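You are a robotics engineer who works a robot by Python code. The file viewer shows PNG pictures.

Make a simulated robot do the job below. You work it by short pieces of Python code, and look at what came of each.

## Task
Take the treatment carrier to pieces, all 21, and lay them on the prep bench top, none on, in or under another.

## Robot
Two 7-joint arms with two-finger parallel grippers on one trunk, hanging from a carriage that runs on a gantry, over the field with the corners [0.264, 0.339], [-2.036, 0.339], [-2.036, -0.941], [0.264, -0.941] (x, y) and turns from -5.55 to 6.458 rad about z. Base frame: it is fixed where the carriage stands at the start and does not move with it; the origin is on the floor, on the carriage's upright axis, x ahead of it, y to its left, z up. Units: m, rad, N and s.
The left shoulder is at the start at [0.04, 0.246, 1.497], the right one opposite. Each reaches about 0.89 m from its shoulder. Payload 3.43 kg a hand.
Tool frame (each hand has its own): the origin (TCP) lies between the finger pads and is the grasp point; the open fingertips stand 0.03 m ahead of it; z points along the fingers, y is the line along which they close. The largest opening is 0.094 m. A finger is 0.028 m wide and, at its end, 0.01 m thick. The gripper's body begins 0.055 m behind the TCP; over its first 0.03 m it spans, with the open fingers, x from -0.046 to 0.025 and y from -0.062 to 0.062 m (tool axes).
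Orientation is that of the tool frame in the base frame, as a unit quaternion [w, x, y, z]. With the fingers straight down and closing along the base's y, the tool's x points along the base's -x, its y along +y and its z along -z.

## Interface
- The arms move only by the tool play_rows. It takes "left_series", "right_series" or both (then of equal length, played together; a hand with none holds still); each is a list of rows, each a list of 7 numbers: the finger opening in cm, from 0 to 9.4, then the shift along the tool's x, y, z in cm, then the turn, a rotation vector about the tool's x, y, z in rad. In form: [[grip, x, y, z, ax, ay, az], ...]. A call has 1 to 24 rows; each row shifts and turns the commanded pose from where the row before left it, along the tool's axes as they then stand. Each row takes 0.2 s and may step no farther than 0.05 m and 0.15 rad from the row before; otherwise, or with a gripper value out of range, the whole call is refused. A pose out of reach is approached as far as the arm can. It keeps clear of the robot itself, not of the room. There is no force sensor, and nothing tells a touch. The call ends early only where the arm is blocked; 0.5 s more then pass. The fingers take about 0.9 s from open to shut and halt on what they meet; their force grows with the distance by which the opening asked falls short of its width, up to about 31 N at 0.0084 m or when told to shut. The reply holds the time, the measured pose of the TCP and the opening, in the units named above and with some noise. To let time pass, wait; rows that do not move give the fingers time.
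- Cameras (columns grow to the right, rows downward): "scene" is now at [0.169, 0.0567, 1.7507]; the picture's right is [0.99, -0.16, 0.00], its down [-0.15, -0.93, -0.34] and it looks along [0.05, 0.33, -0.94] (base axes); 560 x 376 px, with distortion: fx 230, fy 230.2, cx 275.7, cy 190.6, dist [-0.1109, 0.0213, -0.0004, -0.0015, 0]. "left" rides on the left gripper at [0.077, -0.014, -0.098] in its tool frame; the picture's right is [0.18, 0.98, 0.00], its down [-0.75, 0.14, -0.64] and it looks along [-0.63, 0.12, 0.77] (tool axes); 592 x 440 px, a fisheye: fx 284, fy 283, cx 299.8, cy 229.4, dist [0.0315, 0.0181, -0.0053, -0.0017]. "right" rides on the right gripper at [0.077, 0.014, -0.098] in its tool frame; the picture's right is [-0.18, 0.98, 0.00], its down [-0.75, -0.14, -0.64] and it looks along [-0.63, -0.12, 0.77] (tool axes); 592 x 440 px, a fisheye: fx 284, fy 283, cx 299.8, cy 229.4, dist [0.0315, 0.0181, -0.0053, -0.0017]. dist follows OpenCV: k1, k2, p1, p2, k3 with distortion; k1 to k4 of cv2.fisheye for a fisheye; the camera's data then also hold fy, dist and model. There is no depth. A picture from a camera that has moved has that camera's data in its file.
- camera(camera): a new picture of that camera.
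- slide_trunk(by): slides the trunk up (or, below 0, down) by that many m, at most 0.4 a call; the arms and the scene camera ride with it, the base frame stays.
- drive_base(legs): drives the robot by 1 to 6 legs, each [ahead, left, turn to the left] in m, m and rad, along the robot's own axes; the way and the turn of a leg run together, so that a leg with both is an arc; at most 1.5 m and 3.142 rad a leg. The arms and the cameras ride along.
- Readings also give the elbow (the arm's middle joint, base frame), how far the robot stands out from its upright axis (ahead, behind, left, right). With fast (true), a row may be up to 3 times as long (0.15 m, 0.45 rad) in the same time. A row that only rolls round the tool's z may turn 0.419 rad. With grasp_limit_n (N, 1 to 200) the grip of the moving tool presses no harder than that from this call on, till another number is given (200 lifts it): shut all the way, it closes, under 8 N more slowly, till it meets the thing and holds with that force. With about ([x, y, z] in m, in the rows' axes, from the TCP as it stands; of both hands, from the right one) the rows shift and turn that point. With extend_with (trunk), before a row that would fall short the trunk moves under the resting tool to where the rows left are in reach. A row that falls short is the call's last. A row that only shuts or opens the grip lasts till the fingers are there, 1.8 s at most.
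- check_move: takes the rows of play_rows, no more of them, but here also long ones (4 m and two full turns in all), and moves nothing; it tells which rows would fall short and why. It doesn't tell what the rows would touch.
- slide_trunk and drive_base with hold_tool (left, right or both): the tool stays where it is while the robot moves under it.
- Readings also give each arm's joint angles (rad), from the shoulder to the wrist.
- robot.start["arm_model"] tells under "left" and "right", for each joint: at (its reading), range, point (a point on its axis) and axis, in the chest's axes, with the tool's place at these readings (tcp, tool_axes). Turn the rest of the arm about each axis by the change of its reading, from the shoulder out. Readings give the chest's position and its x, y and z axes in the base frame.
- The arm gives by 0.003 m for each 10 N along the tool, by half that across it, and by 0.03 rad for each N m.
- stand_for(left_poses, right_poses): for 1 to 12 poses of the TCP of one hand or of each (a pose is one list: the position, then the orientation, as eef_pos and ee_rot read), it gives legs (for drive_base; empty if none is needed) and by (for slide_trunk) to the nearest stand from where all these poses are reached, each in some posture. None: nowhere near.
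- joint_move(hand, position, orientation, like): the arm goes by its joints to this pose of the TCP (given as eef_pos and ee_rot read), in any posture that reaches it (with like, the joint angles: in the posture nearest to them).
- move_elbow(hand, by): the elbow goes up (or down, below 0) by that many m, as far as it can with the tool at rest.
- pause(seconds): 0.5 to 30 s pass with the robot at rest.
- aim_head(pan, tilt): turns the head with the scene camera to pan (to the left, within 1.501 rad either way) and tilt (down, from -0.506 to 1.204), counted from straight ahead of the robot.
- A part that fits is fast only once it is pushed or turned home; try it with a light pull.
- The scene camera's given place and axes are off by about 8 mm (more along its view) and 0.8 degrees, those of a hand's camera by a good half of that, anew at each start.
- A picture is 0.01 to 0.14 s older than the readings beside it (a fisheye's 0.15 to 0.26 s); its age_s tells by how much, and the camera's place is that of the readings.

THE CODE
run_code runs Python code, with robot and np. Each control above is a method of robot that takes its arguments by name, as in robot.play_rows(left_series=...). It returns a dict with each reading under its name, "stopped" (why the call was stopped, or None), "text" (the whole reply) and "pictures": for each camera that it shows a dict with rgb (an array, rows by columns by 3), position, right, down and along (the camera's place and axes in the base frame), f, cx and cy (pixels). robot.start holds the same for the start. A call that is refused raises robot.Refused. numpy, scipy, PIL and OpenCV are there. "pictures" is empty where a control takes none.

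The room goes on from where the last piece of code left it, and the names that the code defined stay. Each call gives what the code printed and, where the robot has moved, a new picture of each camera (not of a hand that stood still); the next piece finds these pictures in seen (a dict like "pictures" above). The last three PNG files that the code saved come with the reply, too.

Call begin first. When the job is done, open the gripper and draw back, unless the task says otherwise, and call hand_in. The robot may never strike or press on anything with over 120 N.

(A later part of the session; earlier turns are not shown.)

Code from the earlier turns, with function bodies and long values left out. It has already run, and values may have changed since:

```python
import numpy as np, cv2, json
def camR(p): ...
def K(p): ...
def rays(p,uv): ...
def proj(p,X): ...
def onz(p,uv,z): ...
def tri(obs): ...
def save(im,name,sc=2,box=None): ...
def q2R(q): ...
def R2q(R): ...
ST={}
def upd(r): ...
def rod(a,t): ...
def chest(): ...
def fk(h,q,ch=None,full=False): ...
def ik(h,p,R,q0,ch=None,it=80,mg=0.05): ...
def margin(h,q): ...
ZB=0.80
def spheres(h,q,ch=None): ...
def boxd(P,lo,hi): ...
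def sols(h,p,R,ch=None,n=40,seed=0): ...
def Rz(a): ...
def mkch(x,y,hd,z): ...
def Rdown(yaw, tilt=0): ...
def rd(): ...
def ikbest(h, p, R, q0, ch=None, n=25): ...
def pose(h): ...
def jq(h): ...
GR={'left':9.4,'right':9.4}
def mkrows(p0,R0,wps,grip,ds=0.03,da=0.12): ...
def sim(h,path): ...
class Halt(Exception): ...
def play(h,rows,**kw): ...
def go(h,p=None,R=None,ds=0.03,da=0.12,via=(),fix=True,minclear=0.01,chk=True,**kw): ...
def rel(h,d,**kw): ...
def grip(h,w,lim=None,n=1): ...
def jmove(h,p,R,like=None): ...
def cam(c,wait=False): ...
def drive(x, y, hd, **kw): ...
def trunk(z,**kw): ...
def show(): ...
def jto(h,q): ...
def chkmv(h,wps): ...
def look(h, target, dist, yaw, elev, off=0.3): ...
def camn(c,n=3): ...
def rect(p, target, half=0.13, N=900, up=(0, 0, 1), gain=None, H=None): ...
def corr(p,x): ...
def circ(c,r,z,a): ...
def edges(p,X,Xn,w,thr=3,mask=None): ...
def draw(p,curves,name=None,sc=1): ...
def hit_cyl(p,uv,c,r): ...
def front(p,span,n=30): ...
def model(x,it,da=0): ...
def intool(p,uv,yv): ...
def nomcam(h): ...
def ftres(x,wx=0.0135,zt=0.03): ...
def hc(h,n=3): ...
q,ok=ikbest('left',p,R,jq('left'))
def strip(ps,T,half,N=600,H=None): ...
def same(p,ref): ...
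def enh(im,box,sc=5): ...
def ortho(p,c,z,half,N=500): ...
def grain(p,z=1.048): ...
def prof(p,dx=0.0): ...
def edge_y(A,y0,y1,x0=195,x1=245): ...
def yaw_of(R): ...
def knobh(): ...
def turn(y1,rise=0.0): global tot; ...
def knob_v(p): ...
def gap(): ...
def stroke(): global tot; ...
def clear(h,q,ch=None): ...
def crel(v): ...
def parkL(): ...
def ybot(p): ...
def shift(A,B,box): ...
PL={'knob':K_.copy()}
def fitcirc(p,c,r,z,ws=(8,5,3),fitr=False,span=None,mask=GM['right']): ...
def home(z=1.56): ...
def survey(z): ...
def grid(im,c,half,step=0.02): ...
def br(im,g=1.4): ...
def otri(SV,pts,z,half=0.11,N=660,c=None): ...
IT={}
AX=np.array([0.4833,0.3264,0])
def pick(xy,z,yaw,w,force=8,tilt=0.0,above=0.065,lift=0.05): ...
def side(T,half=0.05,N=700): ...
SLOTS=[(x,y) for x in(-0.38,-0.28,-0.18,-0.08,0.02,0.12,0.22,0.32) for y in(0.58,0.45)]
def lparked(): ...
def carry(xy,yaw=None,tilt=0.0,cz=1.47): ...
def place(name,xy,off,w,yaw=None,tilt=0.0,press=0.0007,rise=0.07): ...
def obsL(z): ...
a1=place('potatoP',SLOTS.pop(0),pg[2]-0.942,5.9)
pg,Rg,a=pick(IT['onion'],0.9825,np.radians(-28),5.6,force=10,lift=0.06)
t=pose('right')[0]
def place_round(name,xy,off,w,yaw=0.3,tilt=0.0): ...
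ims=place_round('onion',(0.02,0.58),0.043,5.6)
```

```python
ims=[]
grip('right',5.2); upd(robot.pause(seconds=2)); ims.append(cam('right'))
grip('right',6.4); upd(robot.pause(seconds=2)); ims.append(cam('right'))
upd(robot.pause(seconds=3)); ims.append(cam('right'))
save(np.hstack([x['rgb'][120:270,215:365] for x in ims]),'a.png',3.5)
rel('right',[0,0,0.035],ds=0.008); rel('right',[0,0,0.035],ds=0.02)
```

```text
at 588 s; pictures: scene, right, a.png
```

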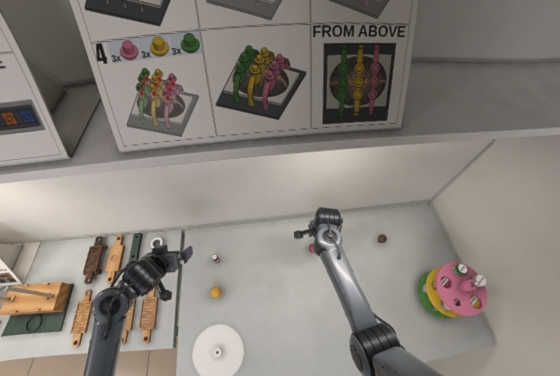

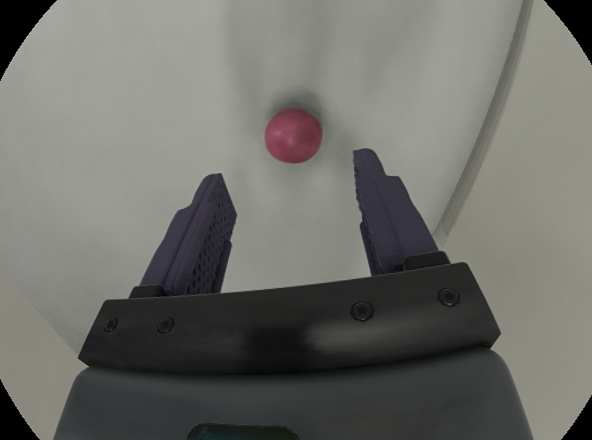

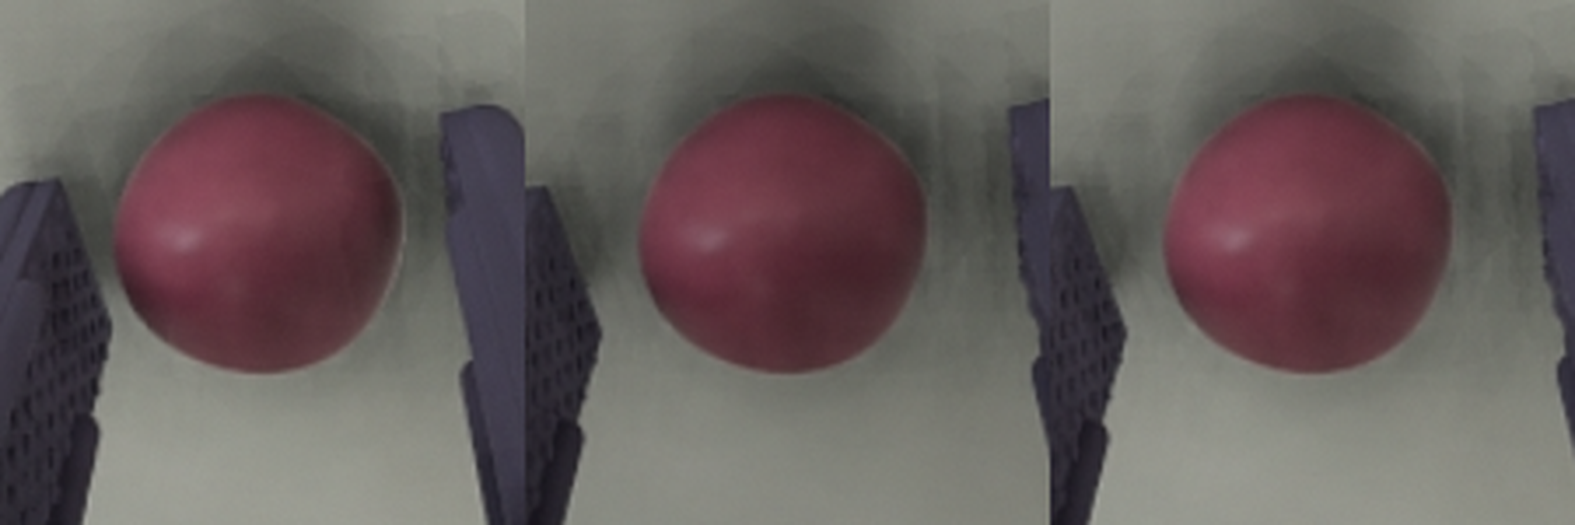

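```python
def openw(w):
    grip('right',w)
    for i in range(8):
        if ST['right_opening']>w/100-0.003: return
        rd()
    raise Halt('did not open')
def place(name,xy,off,w,yaw=None,tilt=0.0,press=0.0007,rise=0.07):
    yaw=carry(xy,yaw,tilt); R=Rdown(yaw,tilt); p=np.array([xy[0],xy[1],ZB+off])
    o0=ST['right_opening']
    go('right',p+[0,0,0.08],R,ds=0.025,fix=False)
    go('right',p+[0,0,0.012],R,ds=0.015)
    est=0.5*(pose('right')[0][2]+p[2]+0.012)
    rel('right',[0,0,p[2]-press-est],ds=0.002); rd()
    print(name,'down at',pose('right')[0],'want z',round(p[2],4),'open',o0,ST['right_opening'])
    grip('right',round(o0*100+0.5,2)); rd(); rd(); openw(w); rd()
    rel('right',[0,0,0.035],ds=0.008); rel('right',[0,0,rise-0.035],ds=0.02)
    PL[name]=np.array([xy[0],xy[1],0]); a=hc('right',2); return a
def crop(*ps): return np.hstack([p['rgb'][60:300,150:450] for p in ps])
home(1.57)
go('right',[IT['aloe'][0],IT['aloe'][1],1.09],Rdown(np.radians(82)),fix=False)
pg,Rg,a=pick(IT['aloe'],0.9835,np.radians(82),5.2,force=8,lift=0.06); b=cam('right')
assert 0.027<ST['right_opening']<0.04
a1=place('aloe',SLOTS.pop(0),pg[2]-0.942,5.2)
home(1.57)
go('right',[IT['cottonP'][0]-0.005,IT['cottonP'][1],1.09],Rdown(np.radians(188)),fix=False); show()
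pg,Rg,a2=pick(IT['cottonP'],0.9835,np.radians(188),5.6,force=8,lift=0.06)
save(crop(a,b,a1,a2),'a.png',1.5); show()
```

```text
gripped at [0.4921 0.3834 0.9837] width 0.0345 now 0.0345 [0.4924 0.3848 1.0417]
aloe down at [-0.2826  0.5794  0.8405] want z 0.8417 open 0.0345 0.0345
Traceback (most recent call last):
  File "code45", line 26, in <module>
    go('right',[IT['cottonP'][0]-0.005,IT['cottonP'][1],1.09],Rdown(np.radians(188)),fix=False); show()
    ~~^^^^^^^^^^^^^^^^^^^^^^^^^^^^^^^^^^^^^^^^^^^^^^^^^^^^^^^^^^^^^^^^^^^^^^^^^^^^^^^^^^^^^^^^^
  File "code7", line 34, in go
    if not ok or w[0]<minclear: raise Halt(f'plan: reach {ok} clear {w} margin {mm}')
                                ^^^^^^^^^^^^^^^^^^^^^^^^^^^^^^^^^^^^^^^^^^^^^^^^^^^^^
Halt: plan: reach True clear (-0.006843039042749383, 'wx') margin 0.23497833438216476
at 637 s; pictures: scene, right, left
```

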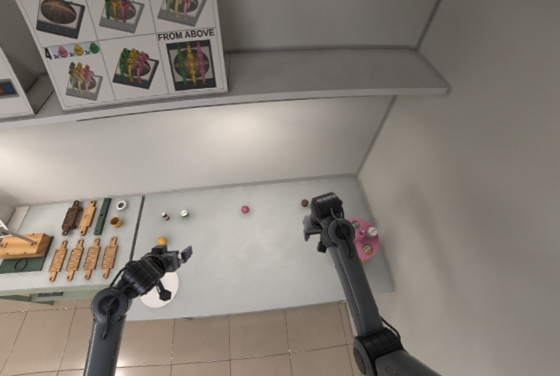

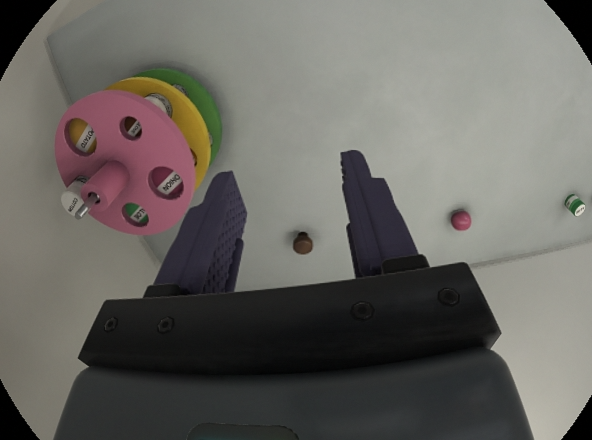

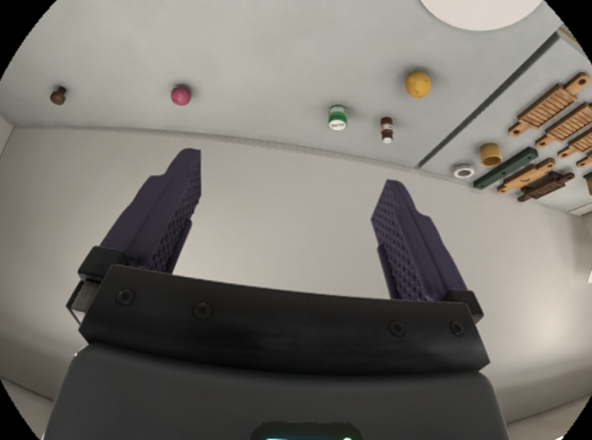

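```python
go('right',[IT['cottonP'][0]-0.003,IT['cottonP'][1],1.09],Rdown(np.radians(10)),fix=False); show()
pg,Rg,a2=pick(IT['cottonP'],0.9835,np.radians(10),5.6,force=8,lift=0.06); b2=cam('right'); show()
assert 0.03<ST['right_opening']<0.045
a3=place('cottonP',SLOTS.pop(0),pg[2]-0.942,5.6)
save(np.vstack([crop(a,b,a1),crop(a2,b2,a3)]),'a.png',1.6)
```

```text
left [-0.1927  0.2799  1.1292] open 0.0939 q [-0.164  0.408  0.04   1.974 -0.712 -1.063  0.904] clear (0.3182793173831848, 'shelf')
right [0.5378 0.3384 1.0894] open 0.0523 q [ 0.384  0.145  0.241  1.269  0.367 -1.688  0.75 ] clear (0.05090210187821401, 'wx')
base [0.1082, -0.1908, 1.563] chest z 1.5715 t 639.6
gripped at [0.5412 0.3345 0.9837] width 0.0374 now 0.0374 [0.5413 0.3342 1.0434]
left [-0.1926  0.2801  1.1293] open 0.0939 q [-0.164  0.407  0.04   1.974 -0.714 -1.063  0.904] clear (0.319934691435331, 'shelf')
right [0.5413 0.3342 1.0434] open 0.0374 q [ 0.389  0.119  0.284  1.145  0.365 -1.548  0.721] clear (0.04789317988137434, 'wx')
base [0.1082, -0.1908, 1.563] chest z 1.5702 t 649.6
cottonP down at [-0.2789  0.4502  0.842 ] want z 0.8417 open 0.0374 0.0374
at 672 s; pictures: scene, right, left, a.png
```

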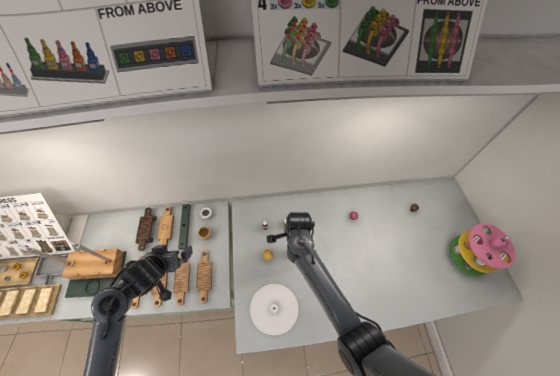

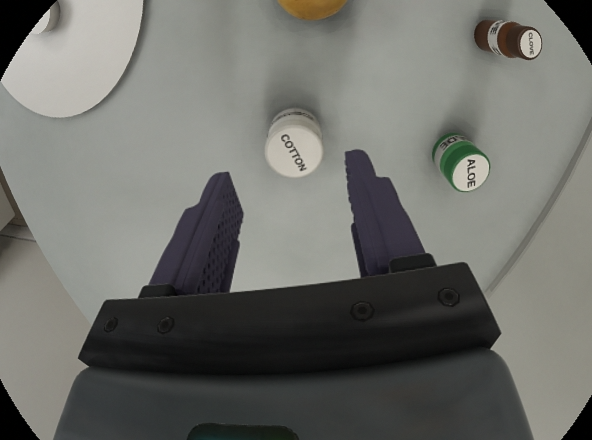

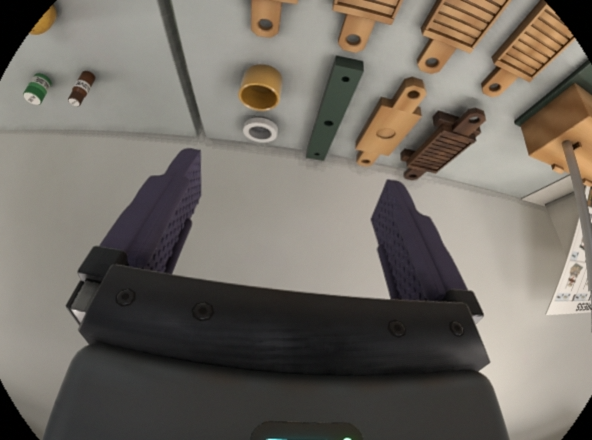

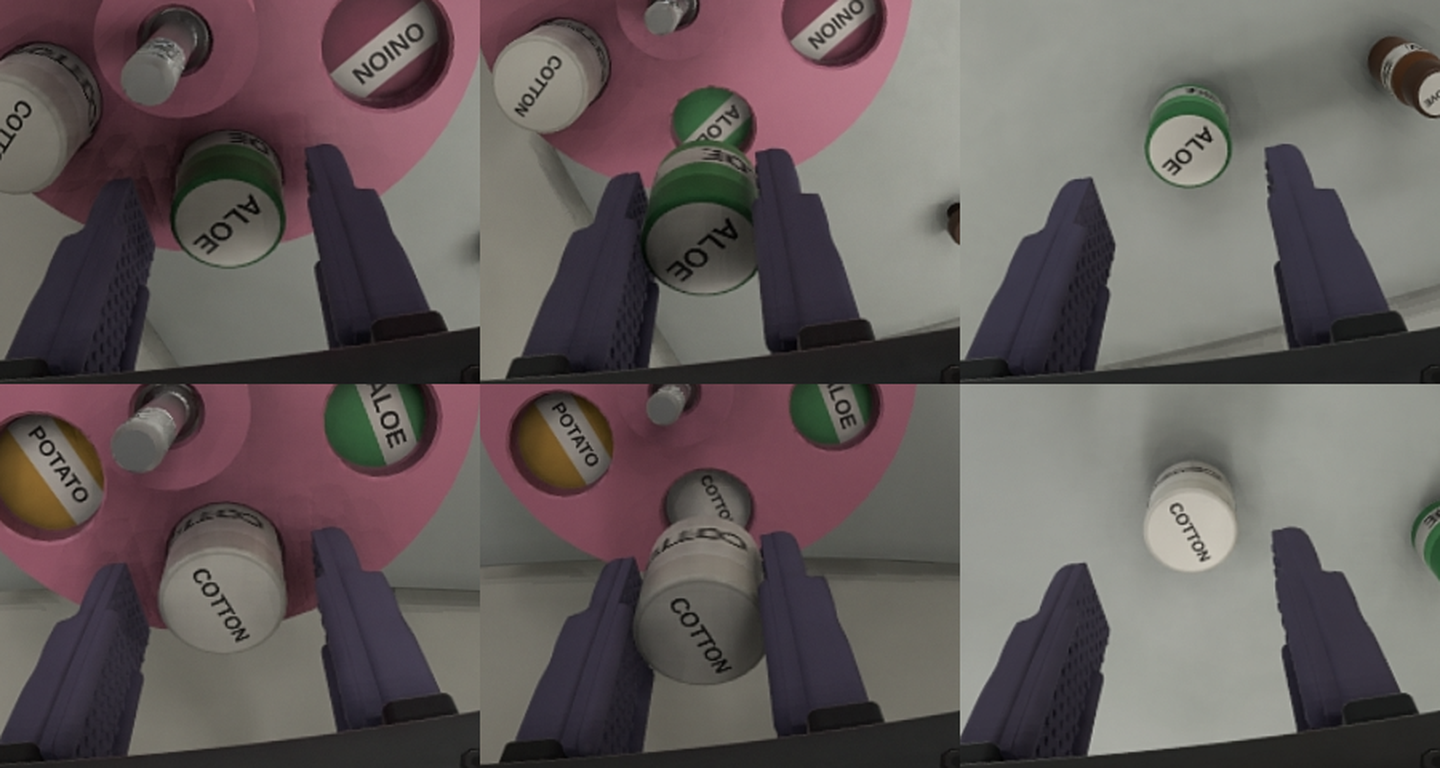

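```python
home(1.60); obsL(0.95)
GR['right']=5.2
go('right',AX+[0,0,1.09],Rdown(0.6))
a=hc('right'); xx,e,n=fitcirc(a,AX,0.0892,0.95); print(xx,e,n)
go('right',[xx[0],xx[1],1.02],Rdown(0.6),ds=0.012)
go('right',[xx[0],xx[1],1.002],Rdown(0.6),ds=0.006)
La=hc('left')
grip('right',0,lim=20); play('right',[[0,0,0,0,0,0,0]]*2); pg,Rg=pose('right'); print(pg,ST['right_opening'])
Lb=same(hc('left'),La)
rel('right',[0,0,0.02],ds=0.003); print(pose('right')[0])
Lc=same(hc('left'),La)
save(strip([La,Lb,Lc],AX+[0,0,0.95],0.12),'a.png',1)
```

```text
[0.4814 0.3263 0.0892] 0.26044965739992665 49
[0.4808 0.326  1.001 ] 0.0325
[0.4804 0.3256 1.0217]
at 702 s; pictures: scene, right, left, a.png
```

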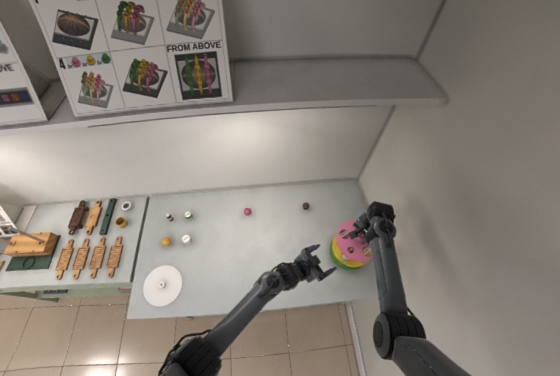

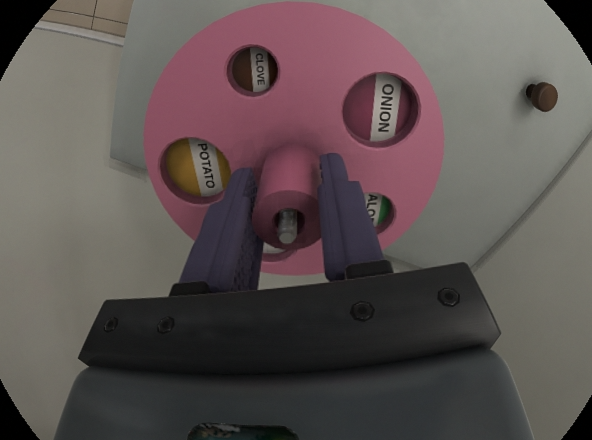

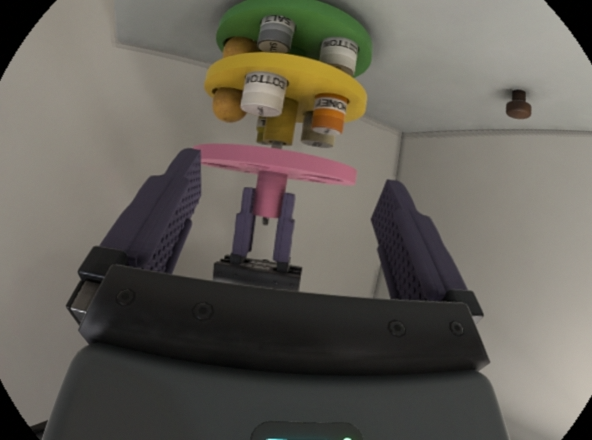

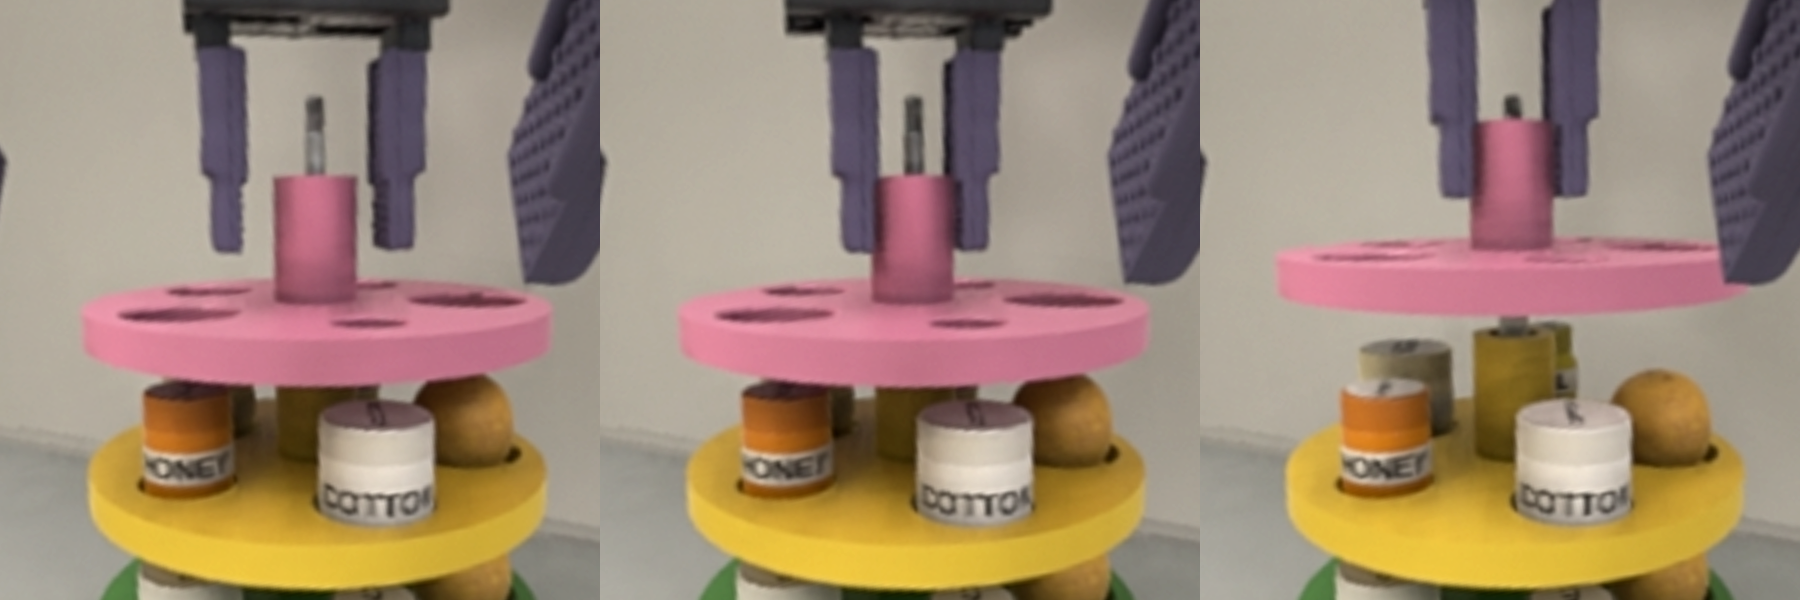

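```python
rel('right',[0,0,0.035],ds=0.003); print(pose('right')[0]); Lb=same(hc('left'),La)
rel('right',[0,0,0.06],ds=0.004); print(pose('right')[0]); Lc=same(hc('left'),La)
save(strip([La,Lb,Lc],AX+[0,0,0.96],0.15),'a.png',1)
```

```text
[0.4814 0.3261 1.0562]
[0.4802 0.3275 1.1168]
at 709 s; pictures: scene, right, a.png
```

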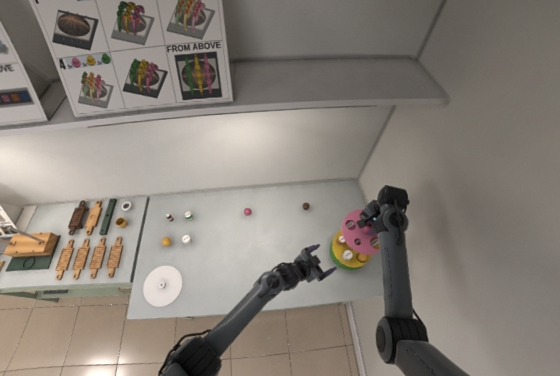

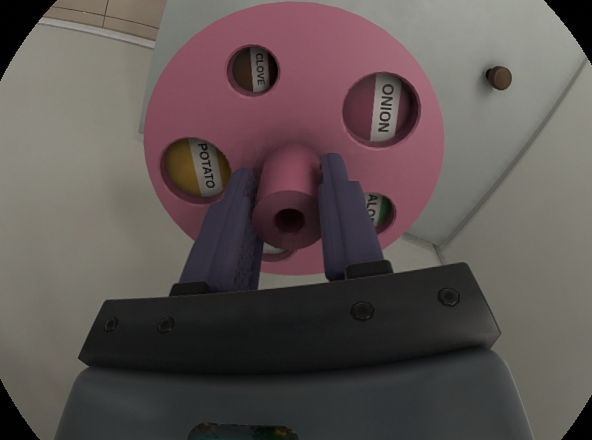

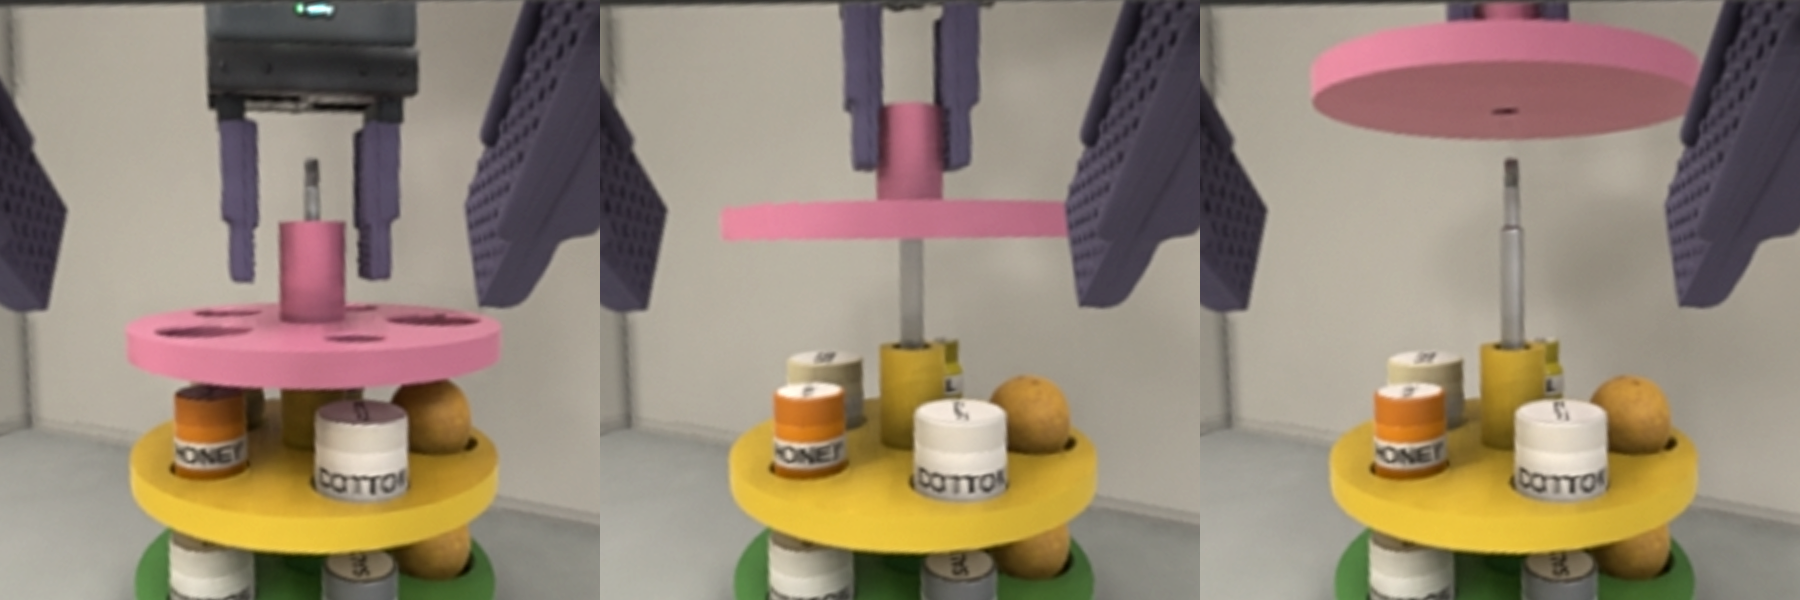

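```python
a1=place('pink',(-0.17,0.245),pg[2]-0.9365,5.4,rise=0.08)
print(fitcirc(a1,(-0.17,0.245),0.0892,0.8137,fitr=True))
home(1.57); grip('right',9.4)
go('right',AX+[-0.05,0,1.10],Rdown(np.pi/2),fix=False)
SV=survey(1.07)
ims=[grid(br(ortho(p,AX,0.91,0.11,660)),AX,0.11) for p in SV]
save(np.vstack([np.hstack(ims[:2]),np.hstack(ims[2:])]),'a.png',1)
for p in SV: print(fitcirc(p,AX,0.0892,0.888,fitr=True))
```

```text
pink down at [-0.1684  0.2455  0.8644] want z 0.8645 open 0.0323 0.0323
(array([-0.1678,  0.2466,  0.0885]), 0.21324752599826446, 50)
(array([0.4849, 0.3257, 0.0891]), 0.21438018102068523, 53)
(array([0.4819, 0.3272, 0.0895]), 0.15091015542210373, 53)
(array([0.4825, 0.3276, 0.0893]), 0.19277203113057134, 55)
(array([0.4835, 0.3258, 0.0891]), 0.25005654210423217, 54)
at 759 s; pictures: scene, right, left, a.png
```

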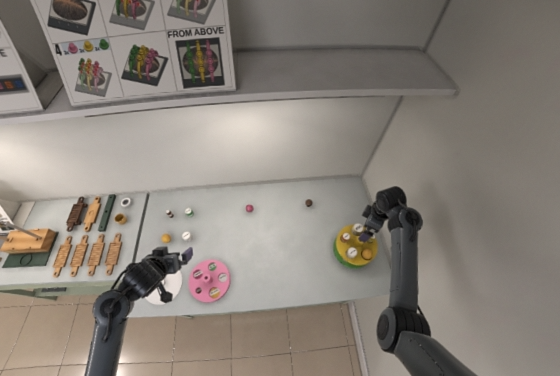

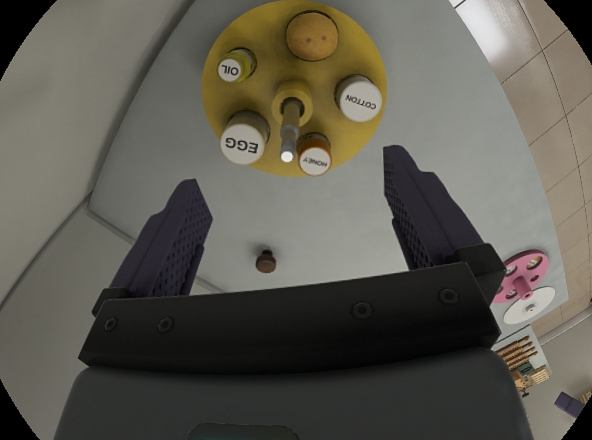

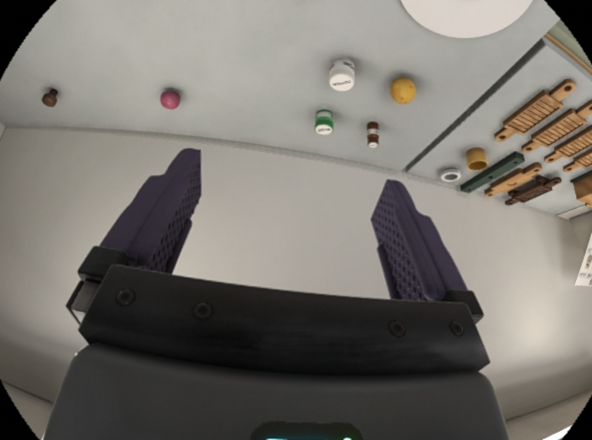

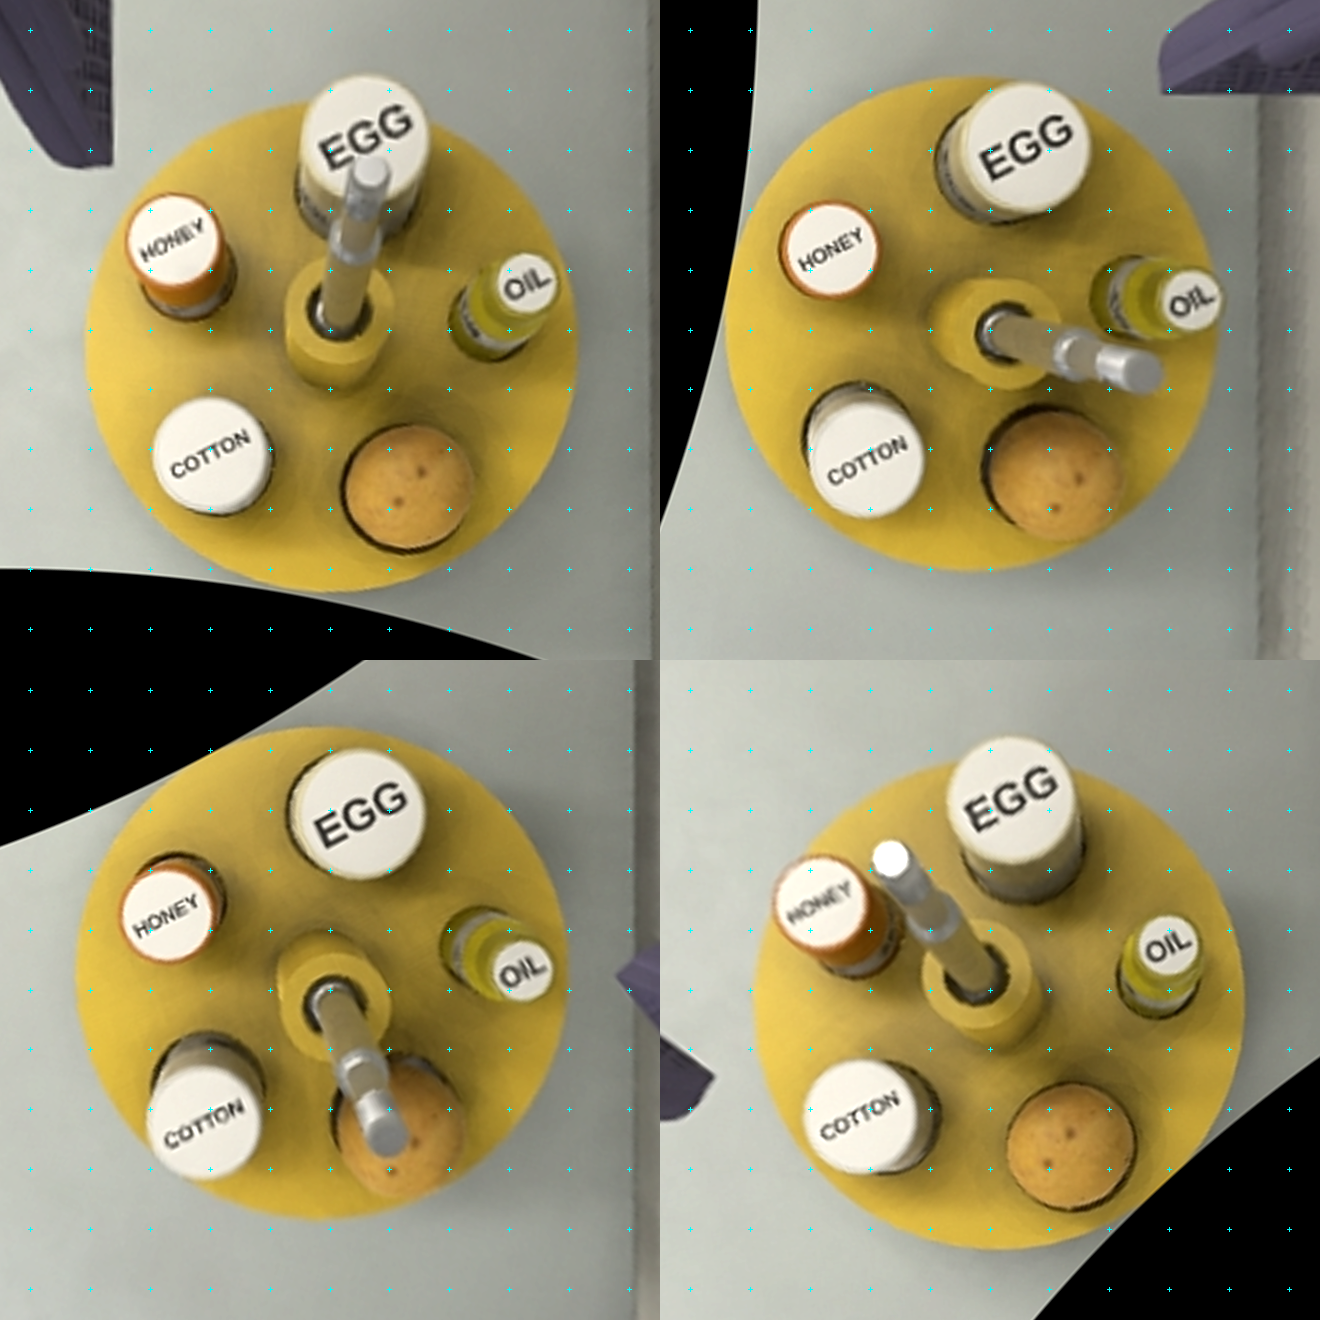

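```python
for nm,pts in dict(egg=[(365,138),(1025,147),(361,815),(1011,799)],oil=[(527,283),(1192,299),(522,971),(1168,946)],cottonY=[(210,454),(867,460),(204,1122),(860,1116)],
   honey=[(173,240),(830,249),(167,914),(820,902)],potatoY=[(409,486),(1056,475),(401,1134),(1070,1145)]).items():
    print(nm,end=' '); IT[nm]=otri(SV,pts,0.91)
go('right',[0.40,0.30,1.09],Rdown(np.pi/2),fix=False)
go('right',[0.30,0.30,0.95],Rdown(2.02),fix=False)
t,R=pose('right'); T=t+[0,0,0.12]
go('left',*look('left',T,0.36,0.45,0.0,0.42),fix=False)
L=hc('left',4)
# draw the tool's x-z plane flat
N=800;half=0.2
u,v=np.meshgrid(np.linspace(-half,half,N),np.linspace(-0.34,0.06,N))
X=t+np.stack([u.ravel(),0*u.ravel(),v.ravel()],1)@R.T; m=proj(L,X).reshape(N,N,2).astype(np.float32)
im=br(cv2.remap(L['rgb'],m[...,0],m[...,1],cv2.INTER_CUBIC),1.5)
for xv in np.arange(-0.12,0.121,0.02):
    for zv in np.arange(-0.32,0.05,0.02): cv2.drawMarker(im,(int((xv+half)*2000),int((zv+0.34)*2000)),(255,0,0) if abs(xv)<1e-6 or abs(zv)<1e-6 else (0,255,255),0,5,1)
save(im,'a.png',1.3); show()
```

```text
egg [0.4925 0.3849 0.9214] r 0.0592 th 81.0 [1.7 0.9 0.4 0.8]
oil [0.5419 0.3365 0.9284] r 0.0595 th 9.8 [1.9 0.7 0.8 1. ]
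cottonY [0.4424 0.2842 0.9154] r 0.0587 th 225.9 [2.  0.5 0.7 0.7]
honey [0.4306 0.3529 0.919 ] r 0.0590 th 153.3 [2.1 1.  0.6 0.6]
potatoY [0.5099 0.2744 0.8993] r 0.0584 th 297.1 [1.8 1.  1.  0.1]
left [0.0792 0.2077 1.0996] open 0.0939 q [-0.086  0.375 -0.428  1.738 -0.721 -0.173  0.192] clear (0.23585907057118086, 'bench')
right [0.2994 0.3016 0.949 ] open 0.094 q [ 0.229  0.031 -0.106  1.136 -0.262 -1.353 -0.082] clear (0.09316908693129392, 'carrier')
base [0.1032, -0.1879, 1.583] chest z 1.569 t 766.3
at 766 s; pictures: scene, right, left, a.png
```

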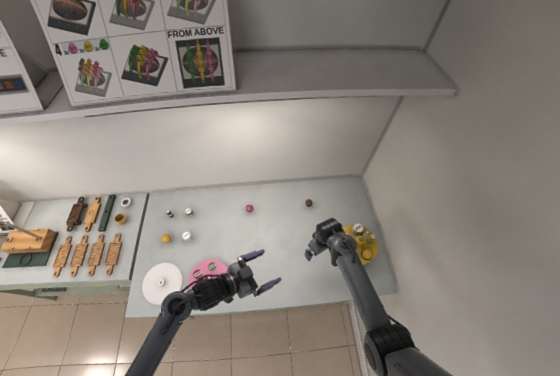

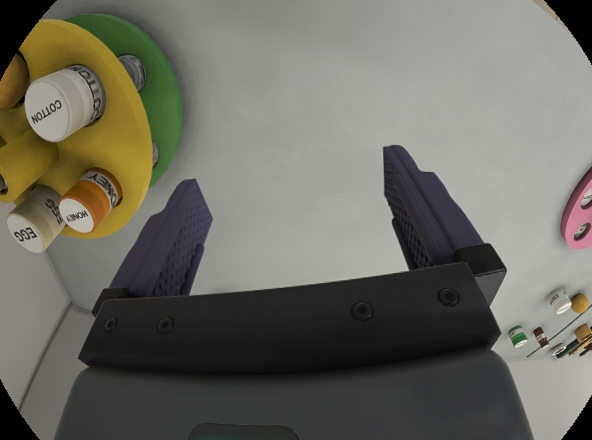

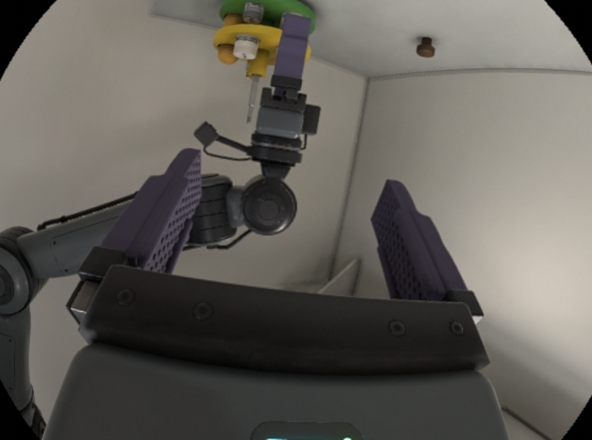

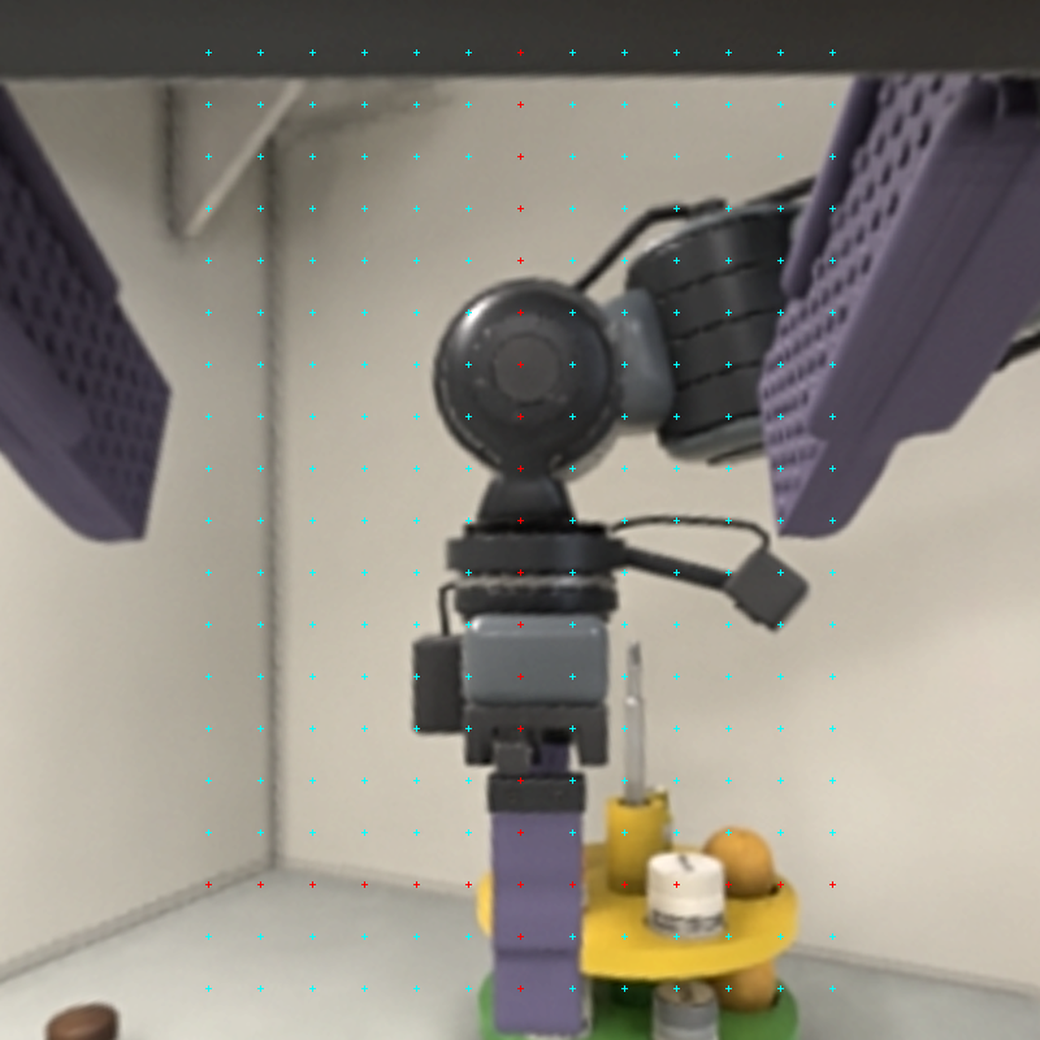

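```python
def tcp_for(xy,yaw,tilt): return np.array(xy[:2])-0.017*np.sin(tilt)*np.array([np.cos(yaw),np.sin(yaw)])
def pick2(xy,z,yaw,w,force=8,tilt=0.0,lift=0.06,zsafe=1.085):
    q=tcp_for(xy,yaw,tilt); GR['right']=w
    p=pose('right')[0]
    if p[2]<zsafe-0.01: go('right',[p[0],p[1],zsafe],fix=False)
    go('right',[q[0],q[1],zsafe],Rdown(yaw,tilt),fix=False)
    return pick(q,z,yaw,w,force,tilt,lift=lift)
obsL(0.95)
th=np.radians(46); q=tcp_for(IT['cottonY'],th,0.17); GR['right']=5.5
go('right',[0.32,0.27,1.085],Rdown(th,0.17),fix=False)
go('left',*look('left',AX+[0,0,0.96],0.36,0.1,0.12,0.42),fix=False)
go('right',[q[0],q[1],1.085],Rdown(th,0.17),fix=False)
go('right',[q[0],q[1],0.96],Rdown(th,0.17),ds=0.015)
L=hc('left'); save(rect(L,AX+[-0.03,-0.03,0.98],0.13,800),'a.png',1); show()
```

```text
time: 768.5
left_eef_pos: [0.265, 0.2524, 1.0179]
left_ee_rot: [0.474, -0.215, 0.842, 0.144]
left_opening: 0.0939
left_joint angles: [0.15, -0.065, -0.71, 1.148, -0.318, -0.267, -0.086]
left_elbow: [-0.1032, -0.0807, 1.2384]
right_eef_pos: [0.3212, 0.3056, 0.9409]
right_ee_rot: [0.032, 0.829, -0.559, -0.002]
right_opening: 0.094
right_joint angles: [0.276, 0.017, -0.002, 1.042, -0.281, -1.361, -0.099]
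right_elbow: [0.3524, -0.0256, 1.2493]
left joints allow a turn about the tool's z of: [4.538, -0.524]
trunk travel left (down, up): [-0.722, 0.059]
robot x, y, heading: [0.1031, -0.1878, 1.583]
stands out: [0.551, 0.094, 0.312, 0.306]
chest position: [0.1014, -0.1892, 1.569]
chest axes: [[-0.0129, 0.9999, 0.0007], [-0.9999, -0.0129, -0.0005], [-0.0005, -0.0007, 1.0]]
head pan, tilt: [-0.101, 0.998]
stopped in row 9 (right hand): the arm was blocked; the commanded pose is now the measured one
Traceback (most recent call last):
  File "code51", line 9, in <module>
    obsL(0.95)
    ~~~~^^^^^^
  File "code41", line 2, in obsL
    def obsL(z): go('left',*look('left',AX+[0,0,z],0.32,0.45,0.12,0.45),fix=False)
                 ~~^^^^^^^^^^^^^^^^^^^^^^^^^^^^^^^^^^^^^^^^^^^^^^^^^^^^^^^^^^^^^^^
  File "code7", line 35, in go
    r=play(h,rows,**kw)
  File "code7", line 26, in play
    if r['stopped']: print(r['text']); raise Halt(r['stopped'])
                                       ^^^^^^^^^^^^^^^^^^^^^^^^
Halt: stopped in row 9 (right hand): the arm was blocked; the commanded pose is now the measured one
at 769 s; pictures: scene, right, left
```

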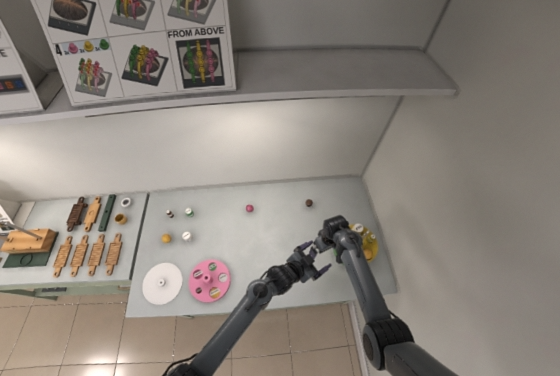

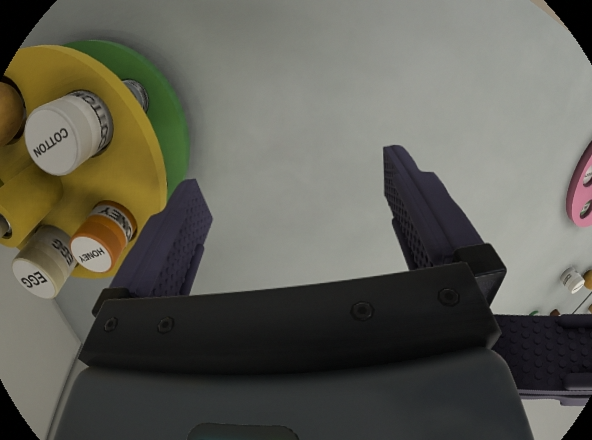

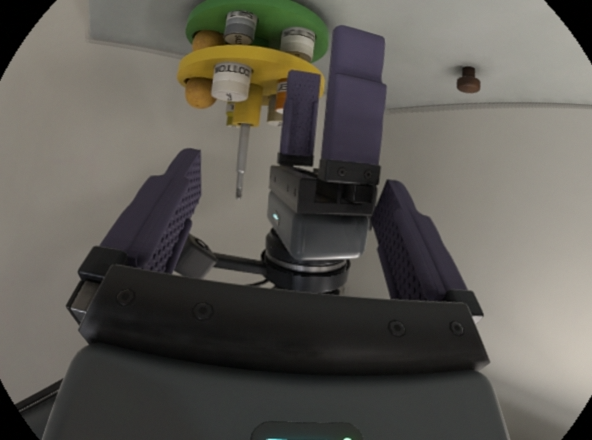

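```python
rd()
p0,R0=pose('left'); play('left',mkrows(p0,R0,[(p0+[-0.10,-0.025,0.02],R0)],9.4,0.012)[0])
def allsph(h,q):
    t,R=fk(h,q); S=list(spheres(h,q))
    for yy in(-0.05,0,0.05):
        for zz in(0.015,-0.025): S.append((*(t+R@[0,yy,zz]),0.025))
    if GR[h]==0: S.append((*(t+R@[0,0,0.03]),HELD[0]))
    return np.array(S)
HELD=[0.03]
def armgap(h,q):
    o='left' if h=='right' else 'right'; A=allsph(h,q)[4:]; B=allsph(o,jq(o))[4:]
    return float((np.linalg.norm(A[:,None,:3]-B[None,:,:3],axis=2)-A[:,None,3]-B[None,:,3]).min())
def sim(h,path):
    q=jq(h); worst=(9,'');mm=9
    for p,R in path:
        q,ok=ik(h,p,R,q,mg=0.01)
        if not ok: return False,worst,mm
        worst=min(worst,clear(h,q),(armgap(h,q)-0.005,'other arm')); mm=min(mm,margin(h,q))
    return True,worst,mm
rd(); show(); print(armgap('right',jq('right')))
```

```text
left [0.165  0.227  1.0363] open 0.0939 q [ 0.014  0.176 -0.614  1.485 -0.476 -0.316  0.03 ] clear (0.18835214939287562, 'bench')
right [0.32   0.3034 0.9415] open 0.094 q [ 0.269  0.024 -0.021  1.052 -0.276 -1.354 -0.096] clear (0.0750956981681116, 'carrier')
base [0.1032, -0.1879, 1.583] chest z 1.569 t 771.8
0.060451150909073485
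at 772 s; pictures: scene, left
```

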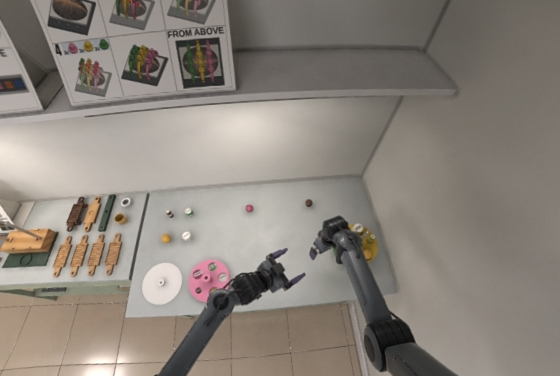

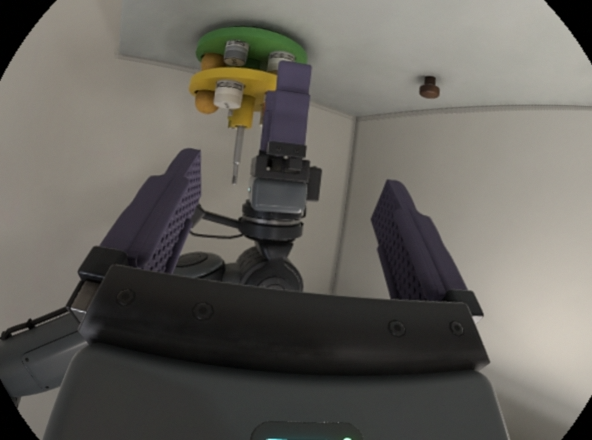

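```python
go('right',pose('right')[0]+[0,0,0.145],fix=False)
th=np.radians(46); q=tcp_for(IT['cottonY'],th,0.17); GR['right']=5.5
go('right',[q[0],q[1],1.085],Rdown(th,0.17),fix=False)
a=hc('right'); print(fitcirc(a,AX,0.0892,0.888))
go('right',[q[0],q[1],0.965],Rdown(th,0.17),ds=0.015)
L=hc('left'); save(rect(L,AX+[-0.03,-0.03,0.98],0.13,800),'a.png',1); show()
```

```text
(array([0.4816, 0.3244, 0.0892]), 0.5138768427167667, 56)
left [0.1648 0.2269 1.0362] open 0.0939 q [ 0.014  0.178 -0.614  1.484 -0.476 -0.316  0.03 ] clear (0.18766996015176343, 'bench')
right [0.4412 0.2818 0.9646] open 0.0553 q [ 0.147 -0.084  0.202  1.295  0.632 -1.216 -0.023] clear (0.09432249744591792, 'carrier')
base [0.1032, -0.1879, 1.583] chest z 1.5691 t 780.3
at 780 s; pictures: scene, right, a.png
```

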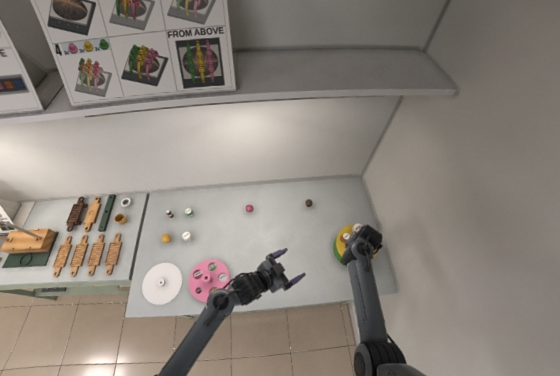

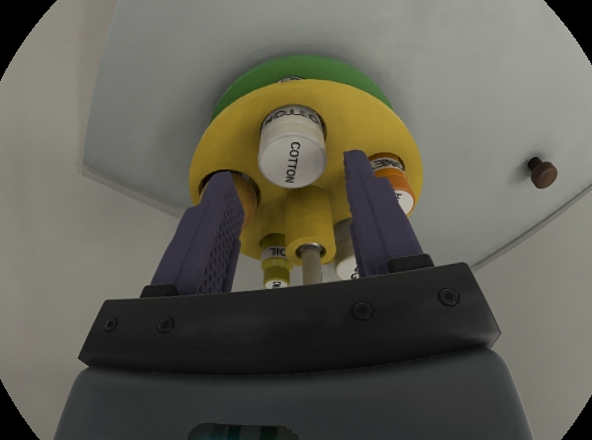

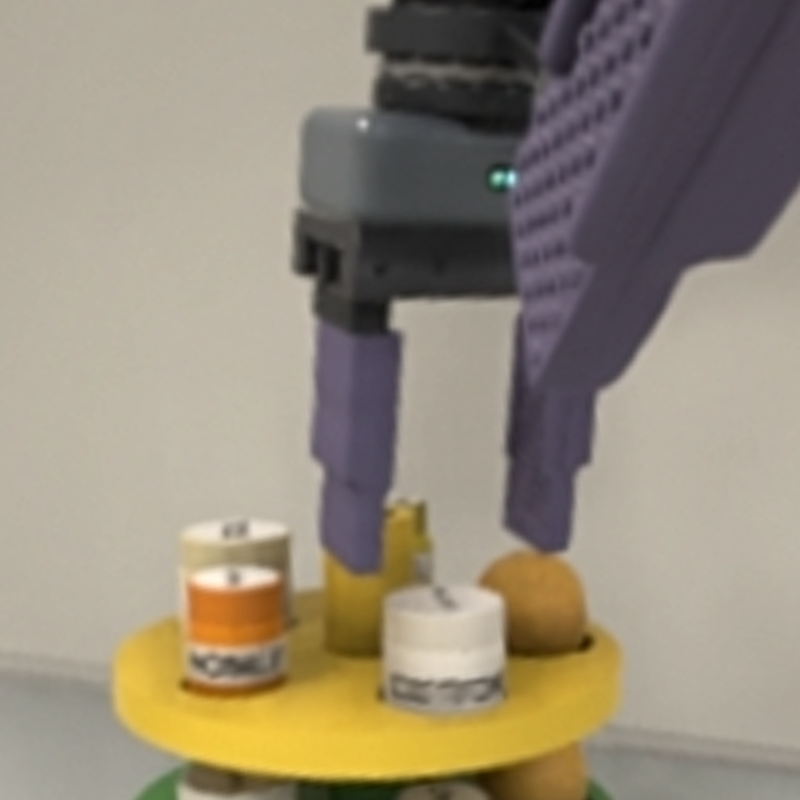

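```python
FY=0.880
pg,Rg,a=pick(q,0.9235,th,5.5,8,0.17,above=0.04,lift=0.06); b=cam('right')
assert 0.03<ST['right_opening']<0.045
a1=place('cottonY',SLOTS.pop(0),pg[2]-FY,5.5,tilt=0.17)
home(1.56)
th=np.radians(117)
pg,Rg,a2=pick2(IT['potatoY'],0.923,th,5.9,10,0.17); b2=cam('right'); show()
save(np.vstack([crop(a,b,a1),crop(a2,b2,b2)]),'a.png',1.6)
```

```text
gripped at [0.4394 0.2827 0.9232] width 0.0372 now 0.0372 [0.4382 0.2802 0.9818]
cottonY down at [-0.1804  0.5826  0.8432] want z 0.8432 open 0.0372 0.0372
gripped at [0.5102 0.2739 0.9214] width 0.0421 now 0.0421 [0.5096 0.2732 0.9837]
left [-0.1962  0.2703  1.1181] open 0.0939 q [-0.176  0.326  0.082  1.99  -0.695 -1.105  0.812] clear (0.3238632871718429, 'bench')
right [0.5096 0.2732 0.9837] open 0.0421 q [ 0.15  -0.037  0.572  1.389 -0.209 -1.403 -0.82 ] clear (0.053350605267268675, 'wx')
base [0.1084, -0.1873, 1.578] chest z 1.5586 t 832.4
at 832 s; pictures: scene, right, left, a.png
```

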